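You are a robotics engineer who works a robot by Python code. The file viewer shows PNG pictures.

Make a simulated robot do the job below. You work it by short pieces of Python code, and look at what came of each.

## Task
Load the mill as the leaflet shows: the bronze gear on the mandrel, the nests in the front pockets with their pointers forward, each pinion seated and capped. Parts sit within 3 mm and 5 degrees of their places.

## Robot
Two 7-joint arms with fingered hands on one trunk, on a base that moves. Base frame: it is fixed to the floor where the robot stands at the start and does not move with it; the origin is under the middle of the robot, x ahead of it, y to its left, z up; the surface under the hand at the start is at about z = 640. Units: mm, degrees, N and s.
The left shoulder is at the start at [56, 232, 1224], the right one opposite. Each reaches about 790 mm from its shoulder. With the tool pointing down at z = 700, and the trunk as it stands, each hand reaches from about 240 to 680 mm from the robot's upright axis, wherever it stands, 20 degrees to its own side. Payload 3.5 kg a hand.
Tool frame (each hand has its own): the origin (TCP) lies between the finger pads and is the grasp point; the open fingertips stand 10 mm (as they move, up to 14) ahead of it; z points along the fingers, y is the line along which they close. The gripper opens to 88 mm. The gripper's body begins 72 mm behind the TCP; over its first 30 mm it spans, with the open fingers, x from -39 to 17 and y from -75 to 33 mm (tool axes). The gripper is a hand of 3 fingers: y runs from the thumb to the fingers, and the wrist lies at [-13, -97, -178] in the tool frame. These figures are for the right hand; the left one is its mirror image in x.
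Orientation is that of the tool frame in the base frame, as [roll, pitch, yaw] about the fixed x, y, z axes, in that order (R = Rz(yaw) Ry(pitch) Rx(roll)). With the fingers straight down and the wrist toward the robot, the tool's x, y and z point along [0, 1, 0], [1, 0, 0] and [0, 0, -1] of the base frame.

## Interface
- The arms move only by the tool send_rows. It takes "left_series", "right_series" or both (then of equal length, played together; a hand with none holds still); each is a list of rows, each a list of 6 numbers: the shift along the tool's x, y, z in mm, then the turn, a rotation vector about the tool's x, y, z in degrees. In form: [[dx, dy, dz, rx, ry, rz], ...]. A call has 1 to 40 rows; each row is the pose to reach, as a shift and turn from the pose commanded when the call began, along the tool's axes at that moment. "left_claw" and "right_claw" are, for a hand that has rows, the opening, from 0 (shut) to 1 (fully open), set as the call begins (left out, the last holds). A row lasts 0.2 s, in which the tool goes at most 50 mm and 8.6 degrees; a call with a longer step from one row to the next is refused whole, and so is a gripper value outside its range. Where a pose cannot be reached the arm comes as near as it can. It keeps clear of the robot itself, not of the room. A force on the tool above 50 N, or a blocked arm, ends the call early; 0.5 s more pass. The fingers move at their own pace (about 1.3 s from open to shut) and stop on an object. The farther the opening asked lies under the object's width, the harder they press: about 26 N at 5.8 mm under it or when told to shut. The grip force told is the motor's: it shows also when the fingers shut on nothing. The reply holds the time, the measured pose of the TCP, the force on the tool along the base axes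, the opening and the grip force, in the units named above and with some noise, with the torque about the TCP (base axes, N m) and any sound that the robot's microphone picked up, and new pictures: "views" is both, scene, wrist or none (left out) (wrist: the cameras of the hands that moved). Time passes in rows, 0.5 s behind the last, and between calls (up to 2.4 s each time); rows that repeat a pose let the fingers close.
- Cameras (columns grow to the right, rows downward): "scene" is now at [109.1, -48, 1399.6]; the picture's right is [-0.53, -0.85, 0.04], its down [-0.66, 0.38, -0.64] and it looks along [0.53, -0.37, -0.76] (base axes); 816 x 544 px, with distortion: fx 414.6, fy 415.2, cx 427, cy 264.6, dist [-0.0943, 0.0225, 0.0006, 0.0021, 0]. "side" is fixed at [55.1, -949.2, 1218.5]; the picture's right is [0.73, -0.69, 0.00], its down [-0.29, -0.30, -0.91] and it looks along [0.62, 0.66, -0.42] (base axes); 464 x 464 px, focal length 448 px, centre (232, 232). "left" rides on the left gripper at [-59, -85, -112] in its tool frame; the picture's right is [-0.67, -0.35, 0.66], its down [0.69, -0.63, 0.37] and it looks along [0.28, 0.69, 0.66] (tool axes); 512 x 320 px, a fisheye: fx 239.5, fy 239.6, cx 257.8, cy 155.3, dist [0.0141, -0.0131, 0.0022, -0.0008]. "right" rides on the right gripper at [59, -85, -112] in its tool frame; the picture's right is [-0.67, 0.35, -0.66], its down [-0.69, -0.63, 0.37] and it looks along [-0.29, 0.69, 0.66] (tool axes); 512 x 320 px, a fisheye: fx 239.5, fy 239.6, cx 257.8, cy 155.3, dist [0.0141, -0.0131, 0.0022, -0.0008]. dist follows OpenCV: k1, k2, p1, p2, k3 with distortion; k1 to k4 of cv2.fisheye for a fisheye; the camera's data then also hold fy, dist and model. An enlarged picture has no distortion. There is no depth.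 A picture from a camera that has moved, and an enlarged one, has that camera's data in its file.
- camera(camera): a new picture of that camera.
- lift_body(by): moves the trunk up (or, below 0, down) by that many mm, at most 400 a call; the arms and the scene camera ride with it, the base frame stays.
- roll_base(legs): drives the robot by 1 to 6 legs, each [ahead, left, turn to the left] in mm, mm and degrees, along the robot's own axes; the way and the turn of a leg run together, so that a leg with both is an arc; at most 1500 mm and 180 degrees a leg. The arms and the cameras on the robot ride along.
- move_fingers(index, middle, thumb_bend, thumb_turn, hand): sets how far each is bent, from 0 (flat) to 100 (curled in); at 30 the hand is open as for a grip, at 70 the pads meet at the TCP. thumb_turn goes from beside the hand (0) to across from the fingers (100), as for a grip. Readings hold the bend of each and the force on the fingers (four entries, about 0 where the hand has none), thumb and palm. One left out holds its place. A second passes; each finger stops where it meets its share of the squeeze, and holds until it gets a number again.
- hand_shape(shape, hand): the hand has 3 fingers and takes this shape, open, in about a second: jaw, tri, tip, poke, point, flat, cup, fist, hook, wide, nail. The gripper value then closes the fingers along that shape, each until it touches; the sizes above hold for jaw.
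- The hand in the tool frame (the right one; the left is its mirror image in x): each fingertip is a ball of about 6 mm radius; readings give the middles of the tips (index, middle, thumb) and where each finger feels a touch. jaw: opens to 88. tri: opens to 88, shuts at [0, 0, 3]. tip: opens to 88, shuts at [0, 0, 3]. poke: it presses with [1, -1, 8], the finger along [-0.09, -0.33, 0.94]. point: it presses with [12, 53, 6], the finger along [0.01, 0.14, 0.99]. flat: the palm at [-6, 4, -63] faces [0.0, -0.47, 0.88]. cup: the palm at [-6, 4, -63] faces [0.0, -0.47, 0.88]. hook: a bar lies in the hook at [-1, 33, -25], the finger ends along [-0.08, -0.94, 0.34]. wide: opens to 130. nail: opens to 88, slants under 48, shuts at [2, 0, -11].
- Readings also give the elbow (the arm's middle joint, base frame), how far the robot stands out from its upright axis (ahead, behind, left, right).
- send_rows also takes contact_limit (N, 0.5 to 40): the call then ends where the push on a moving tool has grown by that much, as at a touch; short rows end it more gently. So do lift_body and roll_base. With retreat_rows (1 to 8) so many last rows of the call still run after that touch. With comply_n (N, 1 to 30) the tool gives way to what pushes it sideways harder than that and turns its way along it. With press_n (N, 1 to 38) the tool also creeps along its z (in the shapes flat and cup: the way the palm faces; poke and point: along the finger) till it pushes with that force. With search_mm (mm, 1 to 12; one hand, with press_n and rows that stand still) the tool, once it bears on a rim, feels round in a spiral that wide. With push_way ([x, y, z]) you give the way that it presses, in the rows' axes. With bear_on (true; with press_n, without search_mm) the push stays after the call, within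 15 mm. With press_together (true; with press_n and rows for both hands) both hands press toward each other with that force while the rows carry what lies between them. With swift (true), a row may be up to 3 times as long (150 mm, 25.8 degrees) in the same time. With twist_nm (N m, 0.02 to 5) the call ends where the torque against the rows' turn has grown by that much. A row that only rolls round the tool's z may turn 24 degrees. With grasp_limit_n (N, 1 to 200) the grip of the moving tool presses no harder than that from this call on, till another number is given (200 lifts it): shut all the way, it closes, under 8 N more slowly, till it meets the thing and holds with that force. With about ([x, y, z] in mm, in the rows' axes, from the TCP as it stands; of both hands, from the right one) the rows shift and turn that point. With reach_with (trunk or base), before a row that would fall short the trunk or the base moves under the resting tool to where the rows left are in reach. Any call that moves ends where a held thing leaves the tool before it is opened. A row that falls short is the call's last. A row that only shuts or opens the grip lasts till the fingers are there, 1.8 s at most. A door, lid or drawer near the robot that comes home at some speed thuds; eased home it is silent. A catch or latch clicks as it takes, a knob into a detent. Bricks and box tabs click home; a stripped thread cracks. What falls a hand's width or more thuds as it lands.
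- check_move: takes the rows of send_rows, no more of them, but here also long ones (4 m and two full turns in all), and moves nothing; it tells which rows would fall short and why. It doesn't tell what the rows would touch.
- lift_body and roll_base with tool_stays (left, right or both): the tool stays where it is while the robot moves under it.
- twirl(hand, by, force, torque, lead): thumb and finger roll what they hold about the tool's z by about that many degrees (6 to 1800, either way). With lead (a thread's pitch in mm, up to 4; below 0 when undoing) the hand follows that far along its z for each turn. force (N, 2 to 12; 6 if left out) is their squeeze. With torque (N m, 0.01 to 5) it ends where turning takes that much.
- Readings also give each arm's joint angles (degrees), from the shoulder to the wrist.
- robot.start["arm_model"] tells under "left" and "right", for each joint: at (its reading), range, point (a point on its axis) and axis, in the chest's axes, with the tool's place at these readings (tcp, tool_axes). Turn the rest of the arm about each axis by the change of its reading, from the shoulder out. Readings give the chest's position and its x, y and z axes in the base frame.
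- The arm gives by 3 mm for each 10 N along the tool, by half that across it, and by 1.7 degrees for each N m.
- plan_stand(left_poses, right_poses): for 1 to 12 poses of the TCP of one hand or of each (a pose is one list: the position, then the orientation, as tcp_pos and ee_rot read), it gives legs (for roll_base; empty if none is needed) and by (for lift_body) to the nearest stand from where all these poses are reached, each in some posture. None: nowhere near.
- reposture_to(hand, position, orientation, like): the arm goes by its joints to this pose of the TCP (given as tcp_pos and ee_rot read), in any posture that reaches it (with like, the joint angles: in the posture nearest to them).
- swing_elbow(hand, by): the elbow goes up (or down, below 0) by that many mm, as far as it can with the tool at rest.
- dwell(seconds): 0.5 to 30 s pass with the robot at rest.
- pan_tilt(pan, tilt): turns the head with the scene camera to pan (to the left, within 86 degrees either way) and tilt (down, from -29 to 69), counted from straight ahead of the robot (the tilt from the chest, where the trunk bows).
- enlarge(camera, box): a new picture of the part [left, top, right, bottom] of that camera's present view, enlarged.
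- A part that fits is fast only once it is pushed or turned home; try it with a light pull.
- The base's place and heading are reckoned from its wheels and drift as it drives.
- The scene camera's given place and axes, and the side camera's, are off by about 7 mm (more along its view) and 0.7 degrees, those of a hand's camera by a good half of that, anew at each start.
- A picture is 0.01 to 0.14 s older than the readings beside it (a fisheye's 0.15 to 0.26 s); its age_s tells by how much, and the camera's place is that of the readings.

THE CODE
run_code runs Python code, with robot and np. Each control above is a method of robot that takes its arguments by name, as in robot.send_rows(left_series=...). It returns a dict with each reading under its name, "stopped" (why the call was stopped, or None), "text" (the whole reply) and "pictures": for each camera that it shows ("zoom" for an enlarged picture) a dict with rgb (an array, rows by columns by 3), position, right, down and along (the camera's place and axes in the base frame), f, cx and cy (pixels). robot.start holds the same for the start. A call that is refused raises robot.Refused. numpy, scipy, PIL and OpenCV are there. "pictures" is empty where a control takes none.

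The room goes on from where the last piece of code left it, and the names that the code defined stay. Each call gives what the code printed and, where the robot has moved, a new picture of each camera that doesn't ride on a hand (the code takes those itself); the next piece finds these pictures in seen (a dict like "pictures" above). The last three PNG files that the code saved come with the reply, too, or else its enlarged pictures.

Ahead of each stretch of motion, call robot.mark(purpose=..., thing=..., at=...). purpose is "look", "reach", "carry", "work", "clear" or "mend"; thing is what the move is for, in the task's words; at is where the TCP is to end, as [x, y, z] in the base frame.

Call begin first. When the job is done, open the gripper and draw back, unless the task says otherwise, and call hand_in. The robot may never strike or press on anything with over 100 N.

Request:
begin()

```text
The code runs in /workdir/runs/start0.
time_s: 0.0
left_tcp_pos: [472.4, -76.8, 1149.1]
left_ee_rot: [180.0, 0.2, 89.9]
left_wrist_force: [0.0, -0.5, -0.5]
left_ft_torque: [0.01, -0.01, -0.02]
left_grip_width: 87.6
left_gripper_force: 0.0
left_shape: jaw
left_bend: [30.0, 30.0, 30.0, 97.0]
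left_finger forces: [0.0, 0.0, 0.1, 0.0, 0.0, 0.0]
left_fingertips: [[-5.1, 49.4, 2.0], [9.0, 50.3, 3.1], [0.7, -49.7, 0.9]]
left_joint angles: [115.1, 28.4, -78.6, 93.2, 107.3, -103.5, 123.1]
left_elbow: [337.3, 223.4, 1335.2]
right_tcp_pos: [325.8, -409.6, 1043.1]
right_ee_rot: [180.0, -0.2, 90.0]
right_wrist_force: [0.3, -0.4, 0.6]
right_ft_torque: [0.04, 0.0, 0.01]
right_grip_width: 87.6
right_gripper_force: 0.0
right_shape: jaw
right_bend: [30.0, 30.0, 30.0, 97.0]
right_finger forces: [0.0, 0.0, 0.0, 0.0, 0.0, 0.0]
right_fingertips: [[5.1, 49.0, 1.7], [-8.7, 49.6, 3.1], [-0.7, -50.7, 0.7]]
right_joint angles: [14.0, 146.9, -43.2, 139.1, 39.3, -5.3, 94.4]
right_elbow: [39.5, -422.2, 1441.2]
trunk travel left (down, up): [-277.0, 178.0]
robot x, y, heading: [-2.3, -0.2, 0.1]
stands out: [537.0, 230.0, 303.0, 498.0]
chest position: [-1.6, -2.0, 1201.7]
chest axes: [[0.9962, 0.0001, -0.087], [0.0, 1.0, 0.0015], [0.087, -0.0015, 0.9962]]
head pan, tilt: [-32.1, 45.7]
at 0 s; pictures: scene, side
```

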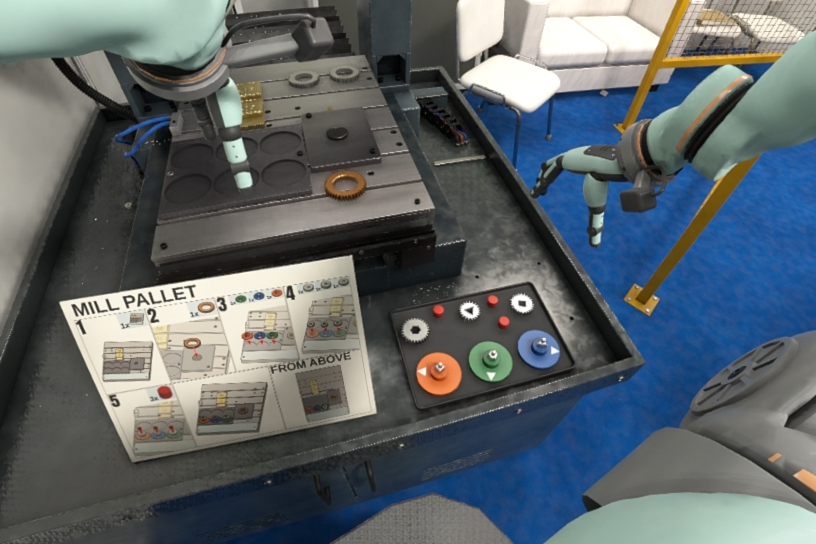

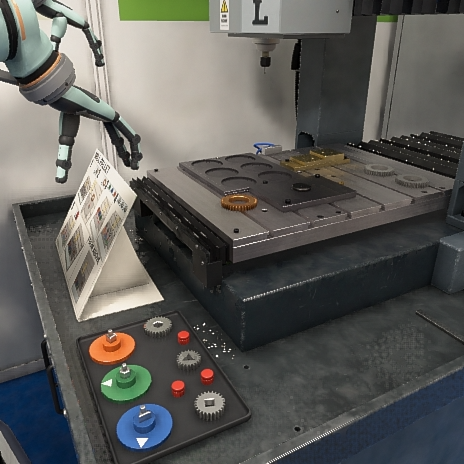

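```python
import numpy as np
from PIL import Image
print(robot.start.keys())
print(robot.start['pictures']['scene'].keys())
def sv(p,name):
    Image.fromarray(np.asarray(p['rgb']).astype(np.uint8)).save(name)
r=robot.enlarge(camera='scene',box=[55,250,220,400]); sv(r['pictures']['zoom'],'a.png'); print(r['text'])
r=robot.enlarge(camera='scene',box=[205,250,380,400]); sv(r['pictures']['zoom'],'b.png')
r=robot.enlarge(camera='scene',box=[100,340,380,470]); sv(r['pictures']['zoom'],'c.png')
print(r['pictures']['zoom']['rgb'].shape)
```

```text
dict_keys(['stopped', 'text', 'time_s', 'left_tcp_pos', 'left_ee_rot', 'left_wrist_force', 'left_ft_torque', 'left_grip_width', 'left_gripper_force', 'left_shape', 'left_bend', 'left_finger forces', 'left_fingertips', 'left_joint angles', 'left_elbow', 'right_tcp_pos', 'right_ee_rot', 'right_wrist_force', 'right_ft_torque', 'right_grip_width', 'right_gripper_force', 'right_shape', 'right_bend', 'right_finger forces', 'right_fingertips', 'right_joint angles', 'right_elbow', 'trunk travel left (down, up)', 'robot x, y, heading', 'stands out', 'chest position', 'chest axes', 'head pan, tilt', 'pictures', 'arm_model'])
dict_keys(['position', 'right', 'down', 'along', 'f', 'cx', 'cy', 'fy', 'dist', 'model', 'age_s', 'rgb'])
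3.33 times; it has an f, cx and cy of its own
(542, 816, 3)
at 0 s; pictures: a.png, b.png, c.png
```

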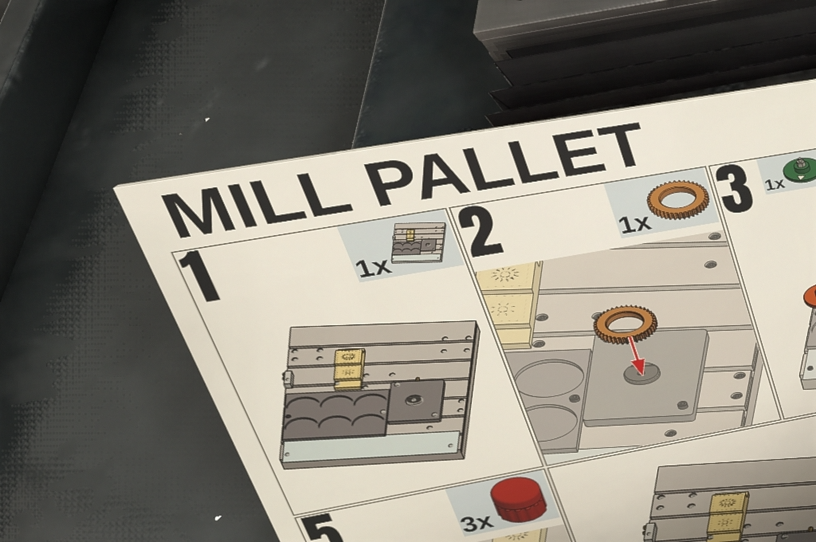

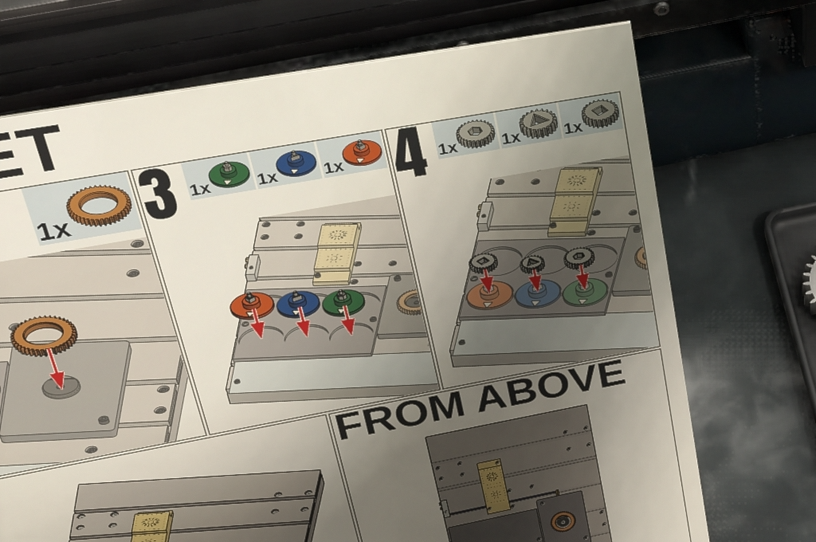

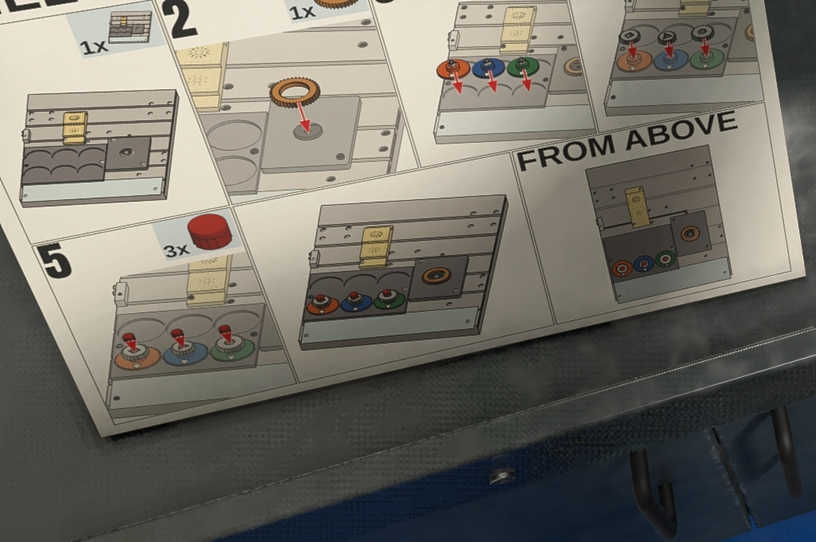

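```python
def zoom(cam,box,name=None):
    r=robot.enlarge(camera=cam,box=box); p=r['pictures']['zoom']
    if name: sv(p,name)
    return p
zA=zoom('scene',[220,285,310,365],'a.png')
zB=zoom('scene',[285,275,365,355],'b.png')
zC=zoom('scene',[385,280,585,415],'c.png')
```

```text
at 0 s; pictures: a.png, b.png, c.png
```

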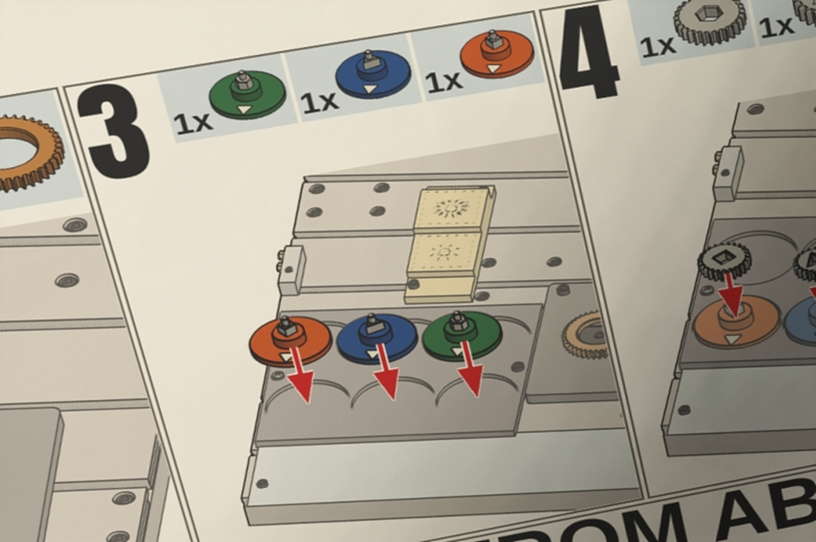

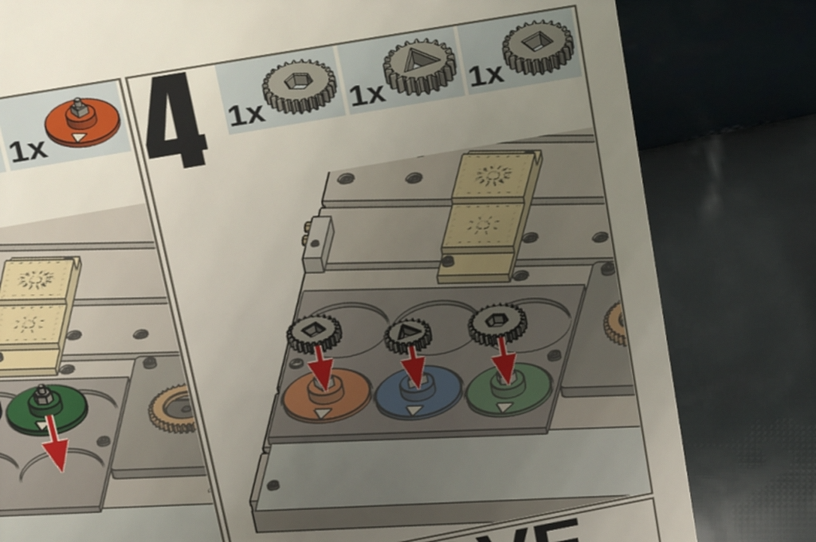

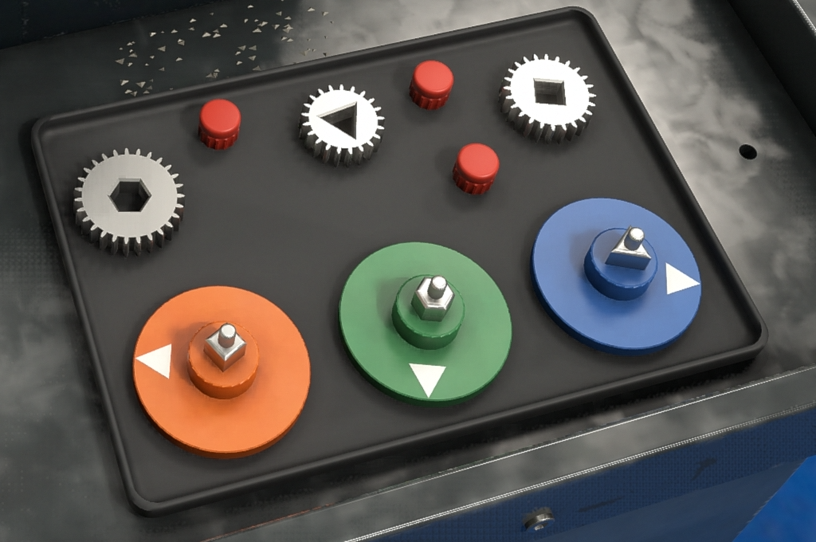

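```python
zA=zoom('scene',[190,375,280,440],'a.png')
zB=zoom('scene',[285,360,365,420],'b.png')
zD=zoom('scene',[145,50,445,270],'c.png')
```

```text
at 0 s; pictures: a.png, b.png, c.png
```

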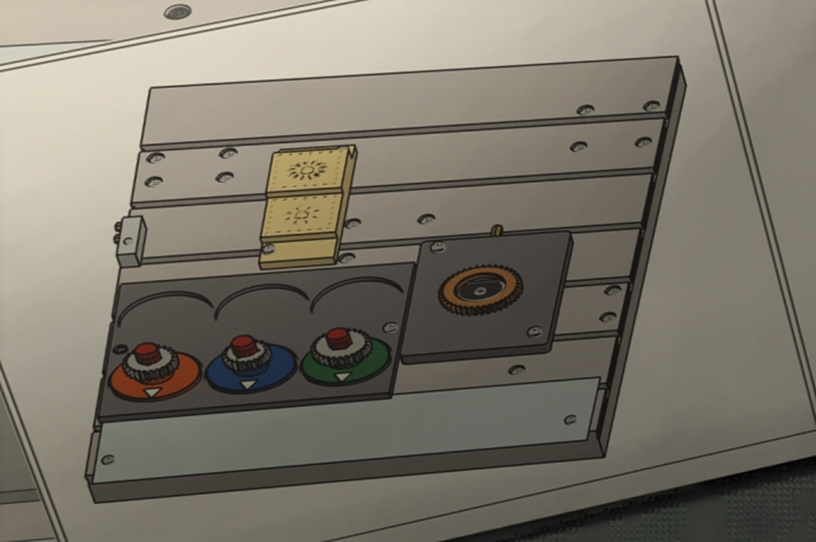

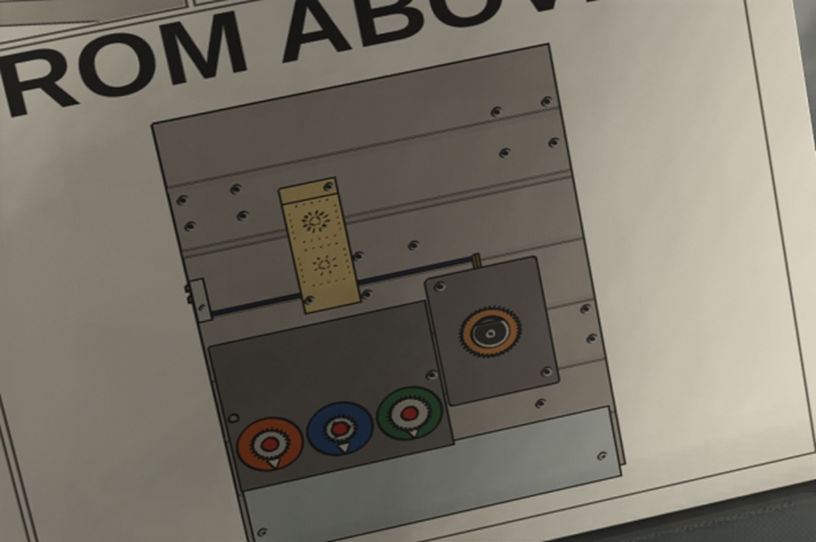

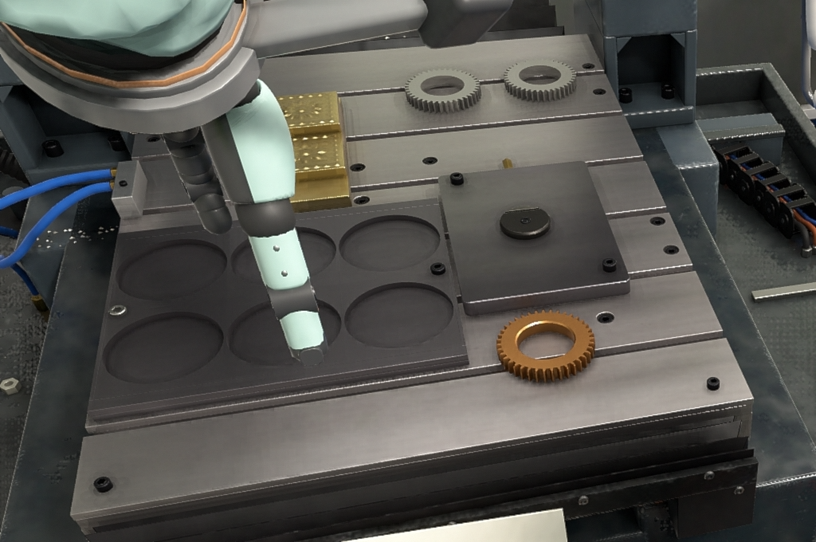

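```python
zM=zoom('scene',[300,110,390,210],'a.png')
zMs=zoom('side',[210,150,330,230],'b.png')
zA=zoom('scene',[155,315,235,385],'c.png')
```

```text
at 0 s; pictures: a.png, b.png, c.png
```

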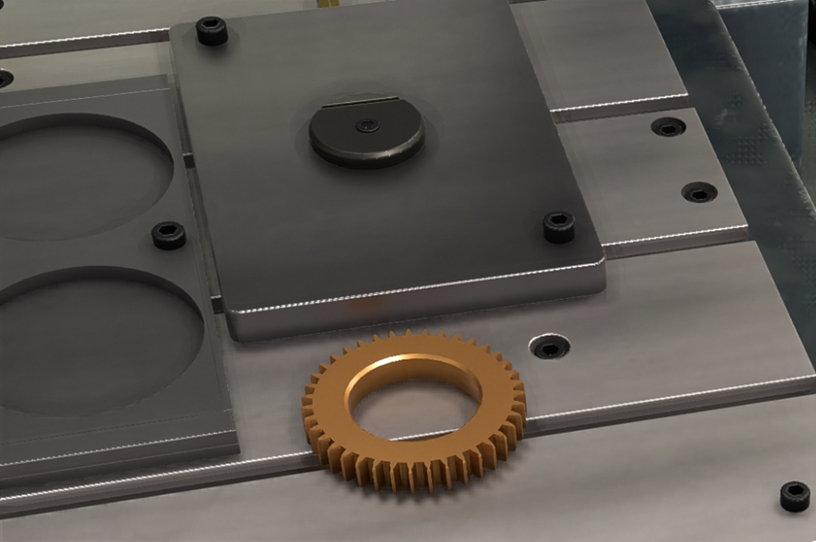

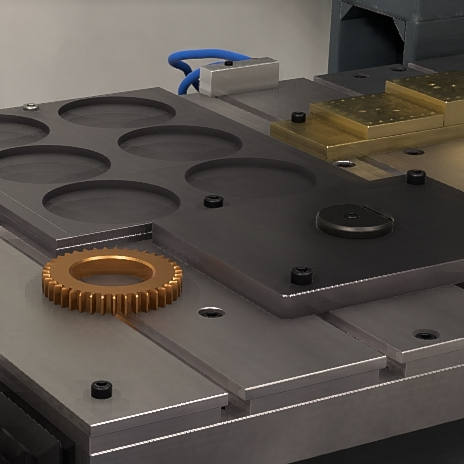

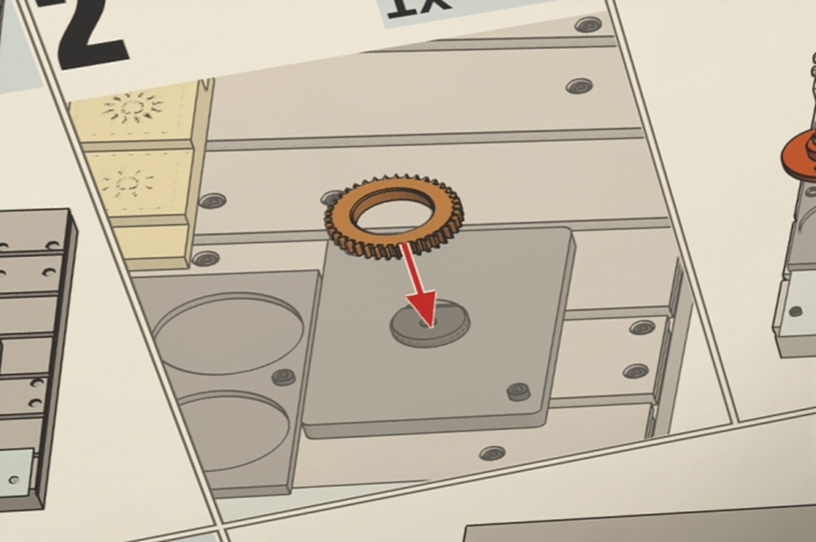

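```python
import cv2
from scipy.spatial.transform import Rotation as Rot
np.set_printoptions(precision=2,suppress=True,linewidth=160)
def ray(p,uv):
    u,v=uv
    f=p['f']; fy=p.get('fy',f) or f
    d=p.get('dist'); m=p.get('model')
    K=np.array([[f,0,p['cx']],[0,fy,p['cy']],[0,0,1.]])
    if d is not None and len(d) and np.any(np.array(d)!=0):
        pt=np.array([[[u,v]]],float)
        if m and 'fish' in m:
            x,y=cv2.fisheye.undistortPoints(pt,K,np.array(d,float))[0,0]
        else:
            x,y=cv2.undistortPoints(pt,K,np.array(d,float))[0,0]
    else:
        x,y=(u-p['cx'])/f,(v-p['cy'])/fy
    dd=np.array(p['along'])+x*np.array(p['right'])+y*np.array(p['down'])
    return np.array(p['position'],float),dd/np.linalg.norm(dd)
def atz(p,uv,z):
    o,d=ray(p,uv); return o+d*(z-o[2])/d[2]
def tri(*obs):
    A=np.zeros((3,3));b=np.zeros(3);rs=[]
    for p,uv in obs:
        o,d=ray(p,uv);M=np.eye(3)-np.outer(d,d);A+=M;b+=M@o;rs.append((o,M))
    x=np.linalg.solve(A,b)
    return x,[round(float(np.linalg.norm(M@(x-o))),2) for o,M in rs]
def proj(p,X):
    X=np.atleast_2d(np.array(X,float))-np.array(p['position'])
    c=np.stack([X@np.array(p['right']),X@np.array(p['down']),X@np.array(p['along'])],1)
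    f=p['f']; fy=p.get('fy',f) or f
    K=np.array([[f,0,p['cx']],[0,fy,p['cy']],[0,0,1.]])
    d=p.get('dist'); m=p.get('model')
    if d is not None and len(d) and np.any(np.array(d)!=0):
        if m and 'fish' in m:
            return cv2.fisheye.projectPoints(c.reshape(-1,1,3),np.zeros(3),np.zeros(3),K,np.array(d,float))[0].reshape(-1,2)
        return cv2.projectPoints(c,np.zeros(3),np.zeros(3),K,np.array(d,float))[0].reshape(-1,2)
    return np.stack([p['cx']+f*c[:,0]/c[:,2],p['cy']+fy*c[:,1]/c[:,2]],1)
for k,v in zM.items():
    if k!='rgb': print(k,v)
print('mandrel',tri((zM,(367,125)),(zMs,(352,215))))
print('screwFR',tri((zM,(559,220)),(zMs,(301,270))))
print('screwBL',tri((zM,(211,24)),(zMs,(416,174))))
print('screw pocket',tri((zM,(168,230)),(zMs,(213,198))))
print('screw table',tri((zM,(795,490)),(zMs,(101,386))))
print('gear',tri((zM,(414,398)),(zMs,(112,269))))
zCs=zoom('side',[70,300,260,464],'a.png')
zT1=zoom('scene',[395,310,480,400],'b.png')
zT2=zoom('scene',[455,285,570,385],'c.png')
print(robot.start['arm_model'])
```

```text
position [ 109.1  -48.  1399.6]
right [-0.53 -0.85  0.04]
down [-0.66  0.38 -0.64]
along [ 0.53 -0.37 -0.76]
f 2170.5
cx 846.2
cy 827.9
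age_s 0.108
mandrel (array([ 881.29, -323.01,  879.42]), [9.86, 9.86])
screwFR (array([ 785.27, -363.13,  878.52]), [9.59, 9.59])
screwBL (array([ 984.31, -295.34,  878.51]), [11.09, 11.09])
screw pocket (array([ 859.06, -227.35,  872.68]), [10.11, 10.11])
screw table (array([ 617.84, -373.72,  860.83]), [9.04, 9.04])
gear (array([ 724.63, -271.05,  868.49]), [8.56, 8.56])
{'left': {'at': [115.12, 28.42, -78.61, 93.15, 107.28, -103.52, 123.09], 'range': [[-66.0, 170.0], [-23.0, 147.0], [-147.0, 147.0], [2.0, 144.0], [-164.0, 164.0], [-164.0, 164.0], [-172.0, 172.0]], 'point': [[37.5, 174.8, 0.8], [55.4, 233.9, 27.8], [135.6, 239.6, 69.1], [325.2, 224.3, 164.5], [354.5, 133.3, 172.2], [362.3, -60.6, 160.7], [399.2, -60.8, 119.9]], 'axis': [[0.0005, -0.9558, -0.2941], [-0.4264, -0.2662, 0.8645], [-0.8871, -0.0636, -0.4571], [0.4529, 0.071, -0.8888], [-0.0401, 0.9974, 0.0593], [-0.873, 0.4733, -0.1176], [-0.6706, 0.004, 0.7418]], 'slides': [False, False, False, False, False, False, False], 'tcp': [474.7, -74.2, -7.8], 'tool_axes': [[0.0012, 1.0, -0.0043], [0.996, -0.0009, 0.0892], [0.0892, -0.0044, -0.996]]}, 'right': {'at': [14.04, 146.85, -43.21, 139.14, 39.31, -5.3, 94.36], 'range': [[-66.0, 170.0], [-23.0, 147.0], [-147.0, 147.0], [2.0, 144.0], [-164.0, 164.0], [-164.0, 164.0], [-172.0, 172.0]], 'point': [[37.4, -171.2, 1.3], [42.2, -238.4, 2.0], [28.1, -288.2, 76.0], [19.2, -419.3, 243.3], [95.3, -433.8, 186.8], [224.5, -418.5, 42.4], [261.4, -418.5, 1.6]], 'axis': [[-0.0007, -0.9549, 0.297], [-0.9696, -0.0719, -0.2337], [-0.1566, -0.5512, 0.8195], [0.5271, 0.6551, 0.5413], [0.6649, 0.0788, -0.7428], [0.976, 0.0661, 0.2073], [0.6702, -0.0011, -0.7422]], 'slides': [False, False, False, False, False, False, False], 'tcp': [336.8, -406.0, -126.2], 'tool_axes': [[0.0001, 1.0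, -0.0014], [0.9961, 0.0001, 0.0885], [0.0885, -0.0014, -0.9961]]}}
at 0 s; pictures: a.png, b.png, c.png
```

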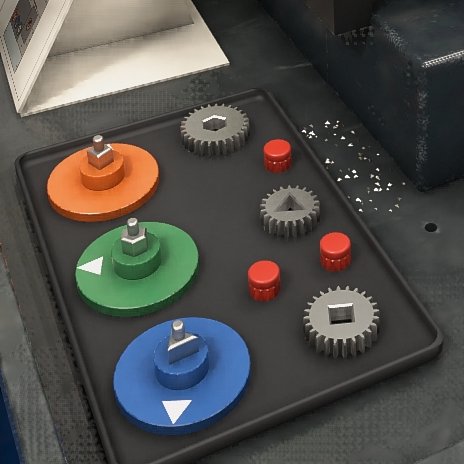

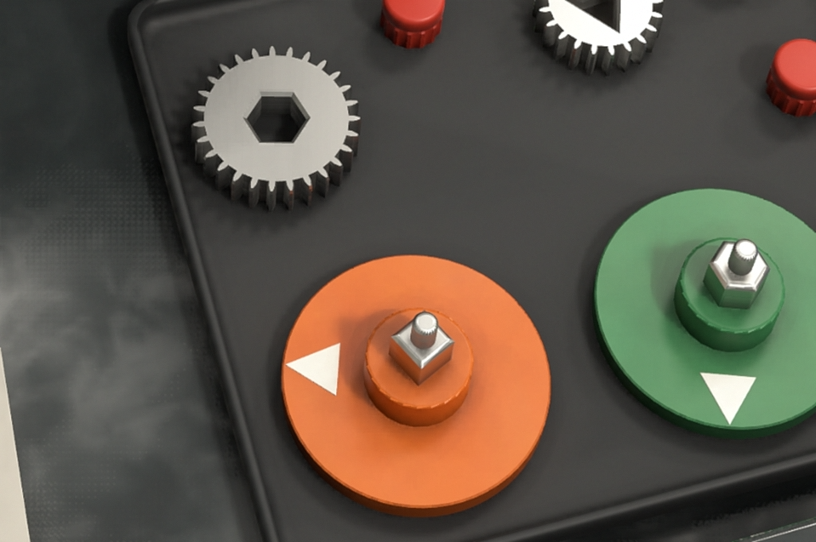

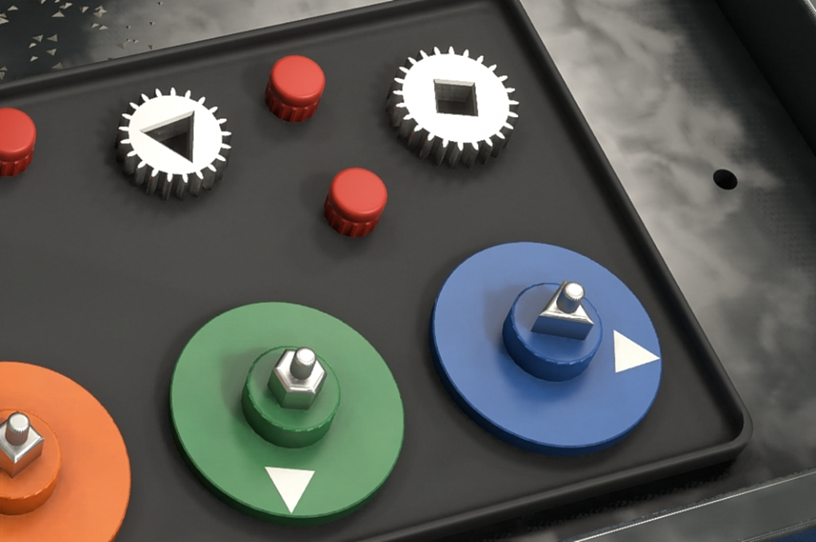

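```python
def cam(c,name=None):
    r=robot.camera(camera=c); p=r['pictures'][c]
    if name: sv(p,name)
    return p
pL0=cam('left','a.png'); pR0=cam('right','b.png')
for k,v in pR0.items():
    if k!='rgb': print(k,v)
for k,v in pL0.items():
    if k!='rgb': print(k,v)
zHs=zoom('side',[0,0,200,200],'c.png')
```

```text
position [ 239.2 -350.5 1155.5]
right [ 0.35 -0.67  0.65]
down [-0.63 -0.68 -0.37]
along [ 0.69 -0.28 -0.66]
f 239.5
cx 257.8
cy 155.3
fy 239.6
dist [ 0.01 -0.01  0.   -0.  ]
model fisheye
age_s 0.193
position [ 387.7 -136.3 1260.5]
right [-0.35 -0.67 -0.65]
down [-0.63  0.69 -0.37]
along [ 0.7   0.28 -0.66]
f 239.5
cx 257.8
cy 155.3
fy 239.6
dist [ 0.01 -0.01  0.   -0.  ]
model fisheye
age_s 0.235
at 0 s; pictures: a.png, b.png, c.png
```

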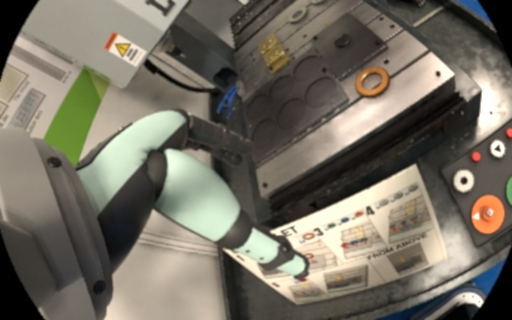

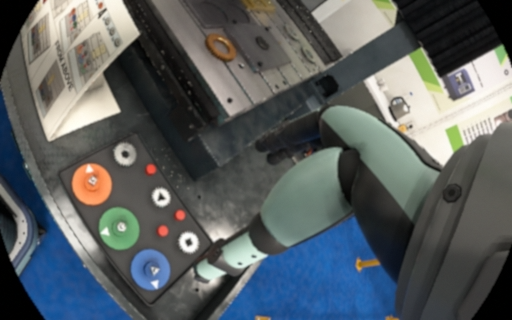

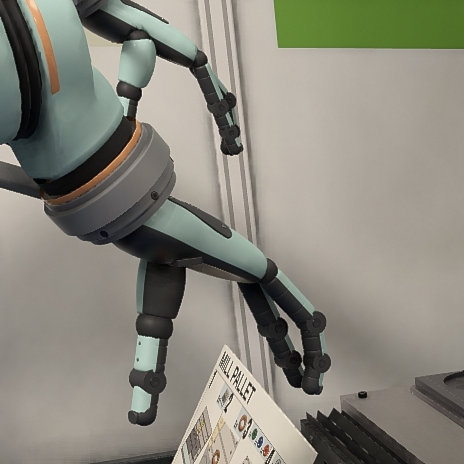

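```python
np.set_printoptions(precision=4,suppress=True,linewidth=160)
zR_tray=zoom('right',[55,125,225,305],'a.png')
zR_tab=zoom('right',[170,0,320,120],'b.png')
zL_tab=zoom('left',[230,0,460,200],'c.png')
for z in (zR_tray,zR_tab,zL_tab,pR0,zM,zMs):
    print({k:v for k,v in z.items() if k!='rgb'}, z['rgb'].shape)
```

```text
{'position': array([ 239.2, -350.5, 1155.5]), 'right': array([ 0.3496, -0.6721,  0.6528]), 'down': array([-0.631 , -0.6839, -0.3662]), 'along': array([ 0.6925, -0.2839, -0.6631]), 'f': 404.0, 'cx': 567.8, 'cy': 80.4, 'age_s': 0.193} (512, 512, 3)
{'position': array([ 239.2, -350.5, 1155.5]), 'right': array([ 0.3496, -0.6721,  0.6528]), 'down': array([-0.631 , -0.6839, -0.3662]), 'along': array([ 0.6925, -0.2839, -0.6631]), 'f': 672.5, 'cx': 303.1, 'cy': 573.9, 'age_s': 0.193} (512, 512, 3)
{'position': array([ 387.7, -136.3, 1260.5]), 'right': array([-0.3488, -0.6711, -0.6542]), 'down': array([-0.6287,  0.6852, -0.3677]), 'along': array([ 0.6951,  0.283 , -0.6609]), 'f': 327.7, 'cx': 44.4, 'cy': 394.1, 'age_s': 0.235} (512, 512, 3)
{'position': array([ 239.2, -350.5, 1155.5]), 'right': array([ 0.3496, -0.6721,  0.6528]), 'down': array([-0.631 , -0.6839, -0.3662]), 'along': array([ 0.6925, -0.2839, -0.6631]), 'f': 239.5, 'cx': 257.8, 'cy': 155.3, 'fy': 239.6, 'dist': array([ 0.0141, -0.0131,  0.0022, -0.0008]), 'model': 'fisheye', 'age_s': 0.193} (320, 512, 3)
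{'position': array([ 109.1,  -48. , 1399.6]), 'right': array([-0.5291, -0.8474,  0.0449]), 'down': array([-0.6645,  0.3808, -0.643 ]), 'along': array([ 0.5278, -0.37  , -0.7646]), 'f': 2170.5, 'cx': 846.2, 'cy': 827.9, 'age_s': 0.108} (542, 816, 3)
{'position': array([  55.1, -949.2, 1218.5]), 'right': array([ 0.7265, -0.6871,  0.    ]), 'down': array([-0.2873, -0.3038, -0.9084]), 'along': array([ 0.6242,  0.66  , -0.4181]), 'f': 1732.2, 'cx': 85.1, 'cy': 394.4, 'age_s': 0.111} (464, 464, 3)
at 0 s; pictures: a.png, b.png, c.png
```

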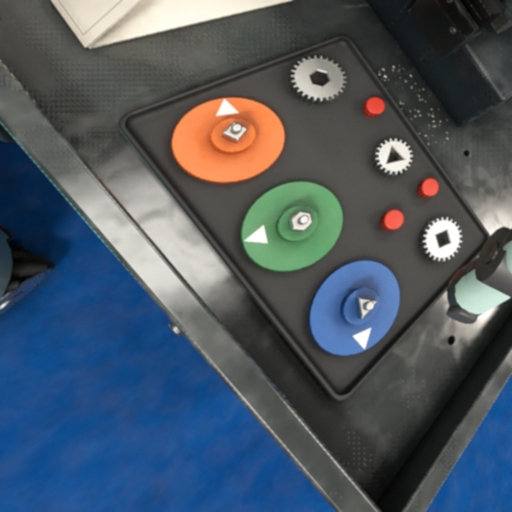

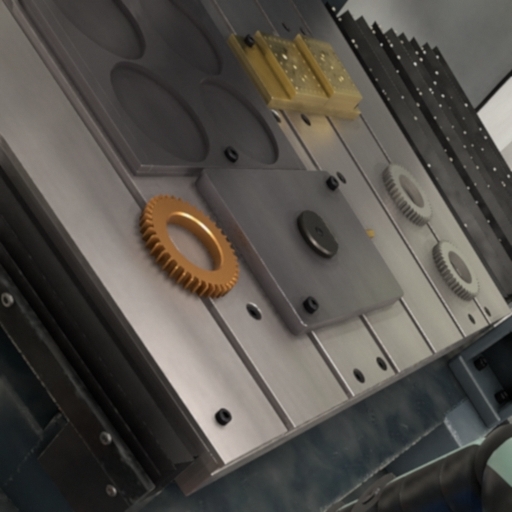

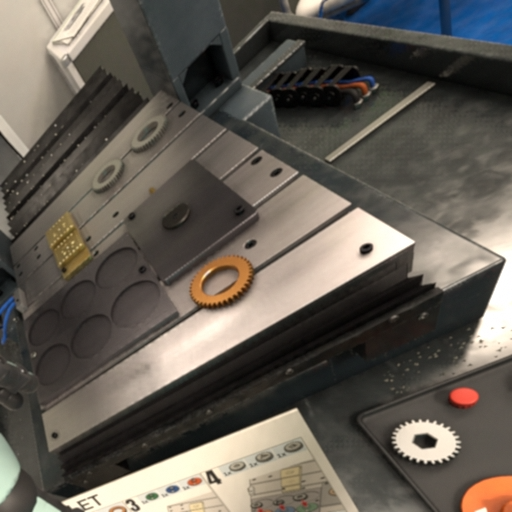

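```python
from scipy.optimize import least_squares
def toolR(rpy): return Rot.from_euler('xyz',rpy,degrees=True).as_matrix()
# camera correction: rotation (rotvec, cam axes) and shift (cam axes)
CORR={c:np.zeros(6) for c in ('scene','side','left','right')}
def corr(p,c,cc=None):
    x=CORR[c] if cc is None else cc
    M=np.stack([p['right'],p['down'],p['along']],1).astype(float)
    U,_,Vt=np.linalg.svd(M); M=U@Vt
    M2=M@Rot.from_rotvec(np.radians(x[3:])).as_matrix()
    q=dict(p); q['position']=np.array(p['position'])+M@x[:3]
    q['right'],q['down'],q['along']=M2[:,0],M2[:,1],M2[:,2]
    return q
OBS=[]
def ob(name,c,p,uv,s=1.0): OBS.append((name,c,{k:v for k,v in p.items() if k!='rgb'},np.array(uv,float),s))
for n,uv in dict(mand=(367,125),sFR=(559,220),sBL=(211,24),sP=(168,230),sT=(795,490),hole1=(549,347),hole2=(699,192),hole3=(668,127)).items(): ob(n,'scene',zM,uv,2)
for n,uv in dict(mand=(352,215),sFR=(301,270),sBL=(416,174),sP=(213,198),sT=(101,386),hole1=(210,313),hole2=(427,334)).items(): ob(n,'side',zMs,uv,2)
for n,uv in dict(mand=(320,232),sFR=(312,303),sBL=(334,182),sP=(233,153),sT=(225,415),hole1=(254,311),hole2=(359,375),hole3=(381,363)).items(): ob(n,'right',zR_tab,uv,1.5)
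for n,uv in dict(mand=(175,214),sFR=(239,209),sBL=(131,215),sP=(143,268),sT=(367,247),hole1=(250,244),hole2=(276,172),hole3=(257,160)).items(): ob(n,'left',zL_tab,uv,1.5)
# tray
for n,uv in dict(hexp=(277,117),pinO=(425,323),pinG=(745,250),ptO=(287,365),ptG=(730,423)).items(): ob(n,'scene',zT1,uv,2)
for n,uv in dict(trip=(176,133),sqp=(456,97),cap2=(297,76),cap3=(357,190),pinB=(573,292),ptB=(659,358),pinG=(305,357)).items(): ob(n,'scene',zT2,uv,2)
ob('cap1','scene',zC,(220,116),2)
for n,uv in dict(hexp=(215,122),sqp=(342,311),cap1=(277,148),cap2=(336,243),cap3=(264,271),pinO=(98,139),pinG=(133,222),pinB=(179,324),ptG=(77,268),ptB=(174,423)).items(): ob(n,'side',zCs,uv,1.5)
for n,uv in dict(hexp=(319,77),trip=(394,156),sqp=(444,239),cap1=(375,105),cap2=(430,186),cap3=(393,219),pinO=(236,128),pinG=(305,219),pinB=(370,305),ptO=(225,98),ptG=(244,241),ptB=(365,350)).items(): ob(n,'right',zR_tray,uv,1.5)
for n,uv in dict(hexp=(425,440),cap1=(464,396)).items(): ob(n,'left',zL_tab,uv,1.5)
SIG={'scene':(5,5,8,.5),'side':(5,5,8,.5),'left':(2.5,2.5,4,.28),'right':(2.5,2.5,4,.28)}
def BA(extra=None,verbose=True):
    names=sorted({o[0] for o in OBS}); cams=list(CORR)
    X0=[]
    for n in names:
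        X0.append(tri(*[(corr(o[2],o[1]),o[3]) for o in OBS if o[0]==n])[0])
    x0=np.concatenate([np.concatenate([CORR[c] for c in cams]),np.ravel(X0)])
    def res(x):
        cc={c:x[6*i:6*i+6] for i,c in enumerate(cams)}
        P={n:x[24+3*i:27+3*i] for i,n in enumerate(names)}
        r=[]
        for n,c,p,uv,s in OBS:
            r+=list((proj(corr(p,c,cc[c]),P[n])[0]-uv)/s)
        for c in cams:
            s=SIG[c]; r+=list(cc[c][:3]/np.array(s[:3]))+list(cc[c][3:]/s[3])
        if extra: r+=list(extra(P))
        return np.array(r)
    s=least_squares(res,x0,loss='soft_l1',f_scale=2)
    x=s.x
    for i,c in enumerate(cams): CORR[c]=x[6*i:6*i+6]
    P={n:x[24+3*i:27+3*i] for i,n in enumerate(names)}
    if verbose:
        for c in cams: print(c,CORR[c].round(2))
        cov=np.linalg.inv(s.jac.T@s.jac); sd=np.sqrt(np.diag(cov))
        for i,n in enumerate(names): print(n,P[n].round(1),sd[24+3*i:27+3*i].round(1))
        r=s.fun[:2*len(OBS)].reshape(-1,2)
        print('rms',np.sqrt((r**2).mean()),[(OBS[i][0],OBS[i][1],r[i].round(1)) for i in range(len(OBS)) if np.abs(r[i]).max()>1.5])
    return P
def ex(P):
    r=[]
    for a,b in [('sFR','sBL'),('hole1','hole2'),('hole2','hole3'),('cap1','cap2'),('cap2','cap3'),('pinO','pinG'),('pinG','pinB'),('ptO','ptG'),('ptG','ptB'),('hexp','sqp')]:
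        r.append((P[a][2]-P[b][2])/0.3)
    return r
P=BA(ex)
```

```text
scene [ 2.22  6.48 13.81 -0.46  0.32 -0.34]
side [0.86 0.14 2.92 0.02 0.06 0.01]
left [-2.01  1.83 -1.83 -0.04 -0.26  0.26]
right [ 2.47  0.28  2.49 -0.09  0.26  0.02]
cap1 [ 484.  -358.4  661.8] [3.6 2.7 5.8]
cap2 [ 447.8 -473.8  661.8] [3.4 3.  5.7]
cap3 [ 393.1 -460.9  661.8] [3.2 2.9 5.7]
hexp [ 468.1 -292.8  660.2] [3.5 2.6 5.8]
hole1 [ 733.5 -337.8  850.7] [5.3 2.7 4.4]
hole2 [ 796.7 -440.1  850.7] [5.8 3.1 4.4]
hole3 [ 844.3 -451.6  850.7] [6.4 3.3 4.4]
mand [ 871.9 -326.5  872.9] [6.7 2.9 4.5]
pinB [ 308.9 -486.2  690.8] [2.9 2.9 5.4]
pinG [ 337.5 -385.5  690.8] [2.9 2.5 5.4]
pinO [ 367.5 -284.5  690.8] [3.  2.5 5.4]
ptB [ 281.4 -518.   654.6] [2.9 3.1 5.7]
ptG [ 303.4 -361.2  654.6] [2.9 2.5 5.7]
ptO [ 391.6 -251.   654.6] [3.2 2.6 5.7]
sBL [ 973.1 -299.2  871.9] [7.8 3.1 4.4]
sFR [ 777.4 -365.6  871.9] [5.7 2.8 4.4]
sP [ 849.1 -232.   866.6] [6.7 3.  4.5]
sT [ 611.6 -375.6  856. ] [4.2 2.6 4.2]
sqp [ 408.7 -525.   660.2] [3.3 3.2 5.8]
trip [ 449.8 -415.   662.3] [4.2 3.6 8. ]
rms 0.30764476321429457 []
at 0 s; pictures: none, as the robot has not moved
```

```python
np.set_printoptions(precision=1,suppress=True,linewidth=160)
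S0=corr(robot.start['pictures']['scene'],'scene'); D0=corr(robot.start['pictures']['side'],'side')
print('leaflet TR',tri((S0,(353,256)),(D0,(137,190))), tri((S0,(61,301)),(D0,(97,149))), tri((S0,(376,413)),(D0,(78,322))))
for uv in [(640,365),(0,545),(400,440),(443,68)]:
    print('edge',uv,atz(S0,uv,680))
for uv in [(433,494),(350,530),(510,540),(590,495),(660,430)]:
    print('base',uv,atz(S0,uv,300),atz(S0,uv,400))
zDc=corr(zD,'scene')
for uv in [(163,348),(285,331),(400,314),(172,270),(394,243)]:
    print('pocket',atz(zDc,uv,861))
print('gear',atz(corr(zM,'scene'),(414,398),860))
o,d=ray(D0,(265,72)); print('spindle ray',[o+d*t for t in (1400,1500,1600,1700)])
for pose in ([872,-326,875,180,0,75],[830,10,875,180,0,75],[790,-170,875,180,0,75]):
    print(pose,robot.plan_stand(right_poses=[pose])['text'])
print(robot.plan_stand(right_poses=[[872,-326,875,180,0,75],[830,10,875,180,0,75],[790,-170,875,180,0,75],[310,-486,660,180,0,75],[468,-293,655,180,0,75]])['text'])
```

```text
leaflet TR (array([ 503.6, -194.4,  913.7]), [4.77, 4.77]) (array([631.6, 203.8, 906.4]), [0.94, 0.94]) (array([ 362.9, -147.4,  641.7]), [0.67, 0.67])
edge (640, 365) [ 169.2 -620.4  680. ]
edge (0, 545) [446.7 426.1 680. ]
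edge (400, 440) [ 290.2 -155.3  680. ]
edge (443, 68) [1376.1 -955.3  680. ]
base (433, 494) [ 236.3 -214.5  300. ] [ 224.7 -199.5  400. ]
base (350, 530) [268.7 -11.7 300. ] [254.2 -15.5 400. ]
base (510, 540) [  61.4 -311.2  300. ] [  65.9 -287.4  400. ]
base (590, 495) [  29.5 -538.   300. ] [  37.  -493.2  400. ]
base (660, 430) [  38.1 -820.8  300. ] [  44.8 -750.   400. ]
pocket [853.3  -2.3 861. ]
pocket [829.7 -92.  861. ]
pocket [ 807.5 -181.7  861. ]
pocket [957.2 -30.6 861. ]
pocket [ 909.1 -211.9  861. ]
gear [ 719.3 -275.7  860. ]
spindle ray [array([1084.8,   -4.7, 1094.5]), array([1158.2,   62.7, 1085.8]), array([1231.6,  130. , 1077. ]), array([1304.9,  197.4, 1068.2])]
[872, -326, 875, 180, 0, 75] legs: [[75.0, 0.0, 0.0], [0.0, 0.0, 60.0]]
by: -100.0
[830, 10, 875, 180, 0, 75] legs: [[75.0, 0.0, 0.0], [0.0, 0.0, 60.0]]
by: 0.0
[790, -170, 875, 180, 0, 75] legs: [[0.0, 0.0, 30.0]]
by: -200.0
legs: [[75.0, 0.0, 0.0], [0.0, 0.0, 60.0]]
by: -100.0
at 0 s; pictures: scene, side
```

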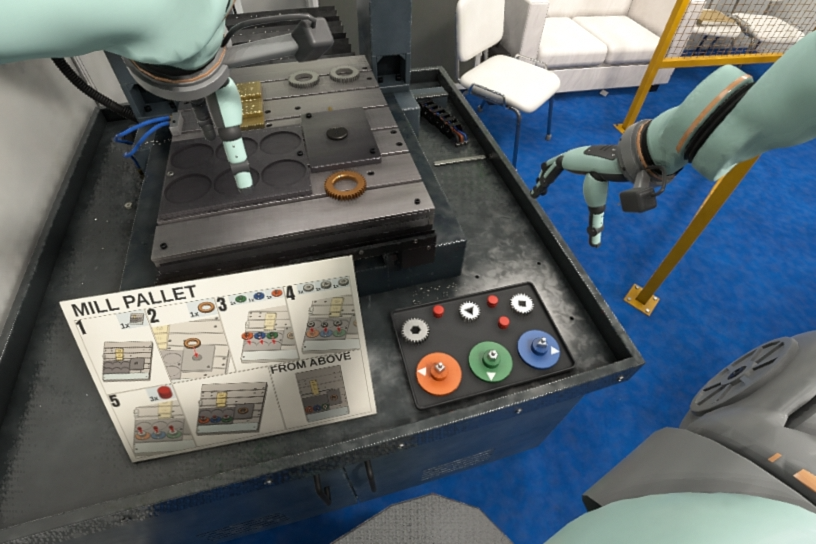

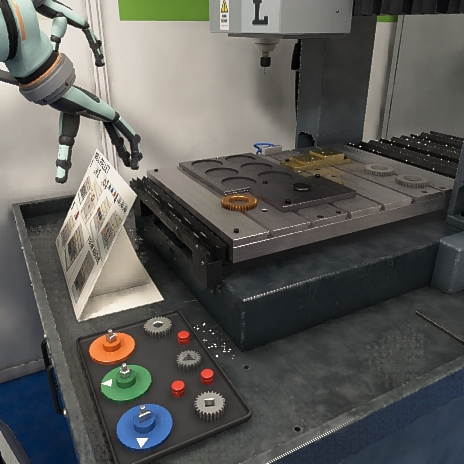

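```python
zA=zoom('scene',[105,380,195,460],'a.png')
zb1=zoom('right',[0,120,130,320],'b.png')
zb2=zoom('scene',[250,400,620,544],'c.png')
```

```text
at 0 s; pictures: a.png, b.png, c.png
```

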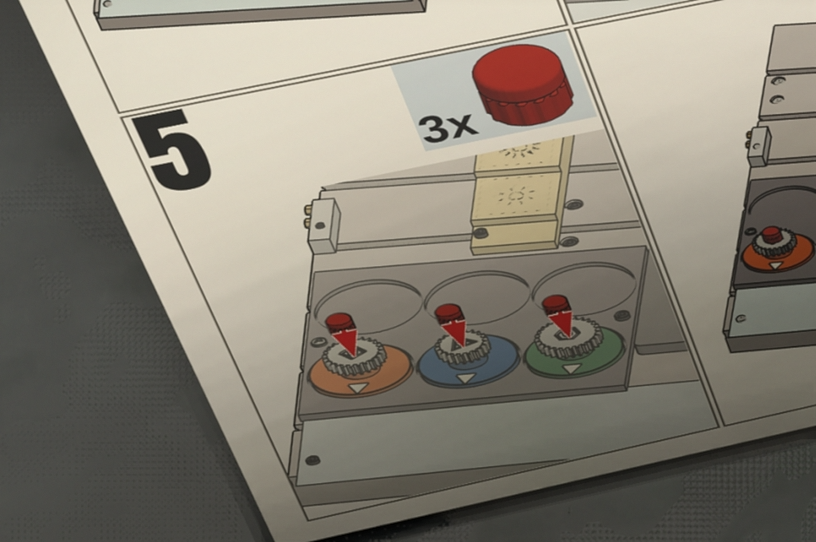

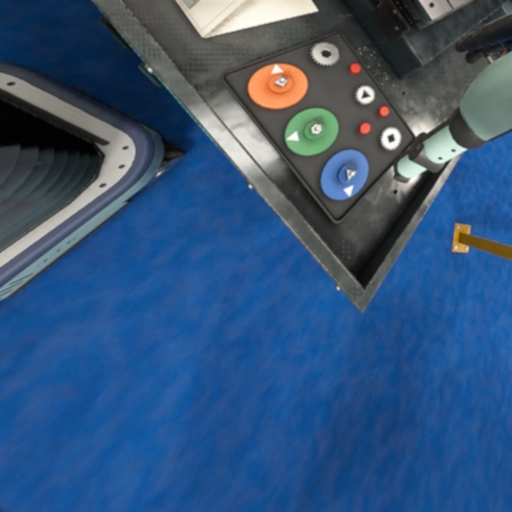

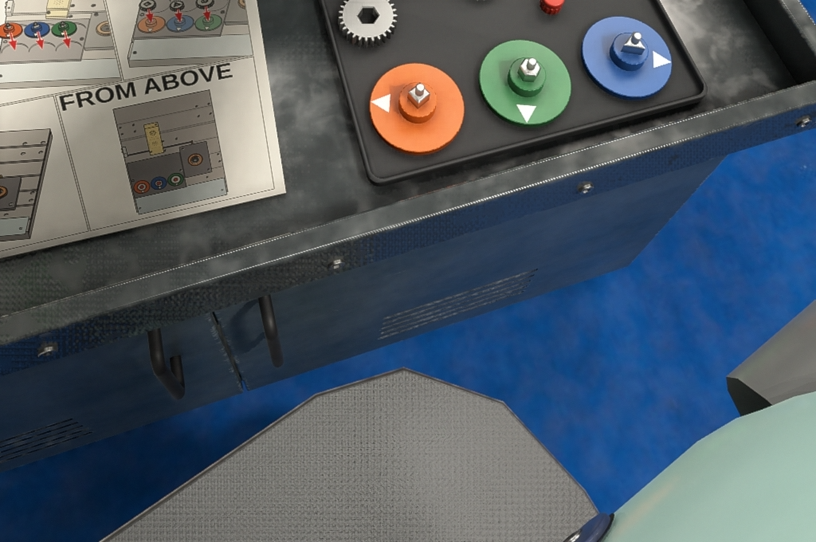

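```python
zb1c=corr(zb1,'right'); zb2c=corr(zb2,'scene')
nM=np.array([np.cos(np.radians(-14.5)),np.sin(np.radians(-14.5)),0])
for uv in [(162,150),(150,130),(145,182),(5,62),(0,298),(183,153)]:
    print(uv,[atz(zb1c,uv,z) for z in (50,150,250,350)])
for uv in [(631,265),(245,392),(0,470)]:
    X=atz(zb2c,uv,0); print('foot',X,X@nM)
for uv in [(722,158),(816,130),(0,390)]:
    X=atz(zb2c,uv,620); print('under',X,X@nM)
print('bolt',tri((zb2c,(586,187)),(zb1c,(250,186))),tri((zb2c,(336,263)),(zb1c,(143,68))))
AM=robot.start['arm_model']
def fk(h,q):
    m=AM[h]; R=np.eye(3); t=np.zeros(3); pts=[];axs=[]
    for i in range(7):
        a=np.array(m['axis'][i]);a=a/np.linalg.norm(a); p=np.array(m['point'][i])
        pts.append(R@p+t); axs.append(R@a)
        Ri=Rot.from_rotvec(a*np.radians(q[i]-m['at'][i])).as_matrix()
        t=R@(p-Ri@p)+t; R=R@Ri
    TA=np.array(m['tool_axes']).T
    return R@np.array(m['tcp'])+t,R@TA,np.array(pts),np.array(axs)
st=robot.start
Cp=np.array(st['chest position']);Cr=np.array(st['chest axes']).T
p,R,pts,axs=fk('right',st['right_joint angles']); print(Cp+Cr@p,Cr@R,Cp+pts@Cr.T)
for poses in ([[872,-326,875,180,0,90]],[[872,-326,875,180,0,60]],[[872,-326,875,180,0,30]],[[853,0,875,180,0,90]],[[853,0,875,180,0,120]],[[853,0,875,180,0,75]]):
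    print(poses,robot.plan_stand(right_poses=poses)['text'].replace('\n',' '),'| L',robot.plan_stand(left_poses=poses)['text'].replace('\n',' '))
```

```text
(162, 150) [array([ 197.8, -139.4,   50. ]), array([ 201.7, -158.7,  150. ]), array([ 205.7, -178.1,  250. ]), array([ 209.7, -197.4,  350. ])]
(150, 130) [array([223.2, -74.8,  50. ]), array([ 224.9, -100. ,  150. ]), array([ 226.5, -125.2,  250. ]), array([ 228.2, -150.3,  350. ])]
(145, 182) [array([ 126.7, -181.3,   50. ]), array([ 137.1, -196.9,  150. ]), array([ 147.5, -212.4,  250. ]), array([ 157.9, -227.9,  350. ])]
(5, 62) [array([208.1, 242. ,  50. ]), array([211.1, 188.1, 150. ]), array([214.1, 134.3, 250. ]), array([217.2,  80.5, 350. ])]
(0, 298) [array([-101.4, -188.2,   50. ]), array([ -70.4, -203.2,  150. ]), array([ -39.3, -218.1,  250. ]), array([  -8.3, -233. ,  350. ])]
(183, 153) [array([ 212.9, -181.9,   50. ]), array([ 215.5, -197.4,  150. ]), array([ 218.1, -212.8,  250. ]), array([ 220.7, -228.3,  350. ])]
foot [ 208.5 -635.     0. ] 360.84481875498096
foot [363.  -55.3   0. ] 365.26088869472363
foot [448.6 254.5   0. ] 370.55183043868584
under [ 191.7 -512.   620. ] 313.7765562703221
under [ 164.6 -611.2  620. ] 312.3670669992912
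under [347.5 102.7 620. ] 310.74310043583455
bolt (array([ 231.2, -372. ,  649. ]), [0.46, 0.46]) (array([ 285.7, -154.8,  658.4]), [0.84, 0.84])
[ 323.  -408.2 1046.2] [[ 0.  1.  0.]
 [ 1. -0. -0.]
 [-0.  0. -1.]] [[  35.8 -173.2 1199.5]
 [  40.6 -240.4 1199.7]
 [  33.  -290.2 1274.6]
 [  38.8 -421.4 1441.9]
 [ 109.7 -436.  1379. ]
 [ 225.8 -420.7 1223.9]
 [ 259.  -420.7 1180.1]]
[[872, -326, 875, 180, 0, 90]] legs: [[75.0, 0.0, 0.0], [0.0, 0.0, 60.0]] by: -100.0 | L legs: [[75.0, 0.0, 0.0], [0.0, 0.0, -90.0]] by: -200.0
[[872, -326, 875, 180, 0, 60]] legs: [[75.0, 0.0, 0.0], [0.0, 0.0, 60.0]] by: -100.0 | L legs: [[75.0, 0.0, 0.0], [0.0, 0.0, -90.0]] by: -200.0
[[872, -326, 875, 180, 0, 30]] legs: [[75.0, 0.0, 0.0], [0.0, 0.0, 60.0]] by: -100.0 | L legs: [[75.0, 0.0, 0.0], [0.0, 0.0, -90.0]] by: -200.0
[[853, 0, 875, 180, 0, 90]] legs: [[75.0, 0.0, 0.0], [0.0, 0.0, 60.0]] by: -100.0 | L legs: [[75.0, 75.0, 0.0], [0.0, 0.0, -30.0]] by: -200.0
[[853, 0, 875, 180, 0, 120]] legs: [[75.0, 0.0, 0.0], [0.0, 0.0, 60.0]] by: -100.0 | L legs: [[75.0, -75.0, 0.0], [0.0, 0.0, -15.0]] by: -200.0
[[853, 0, 875, 180, 0, 75]] legs: [[75.0, 0.0, 0.0], [0.0, 0.0, 60.0]] by: -100.0 | L legs: [[75.0, 75.0, 0.0], [0.0, 0.0, -30.0]] by: -200.0
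at 0 s; pictures: scene, side
```

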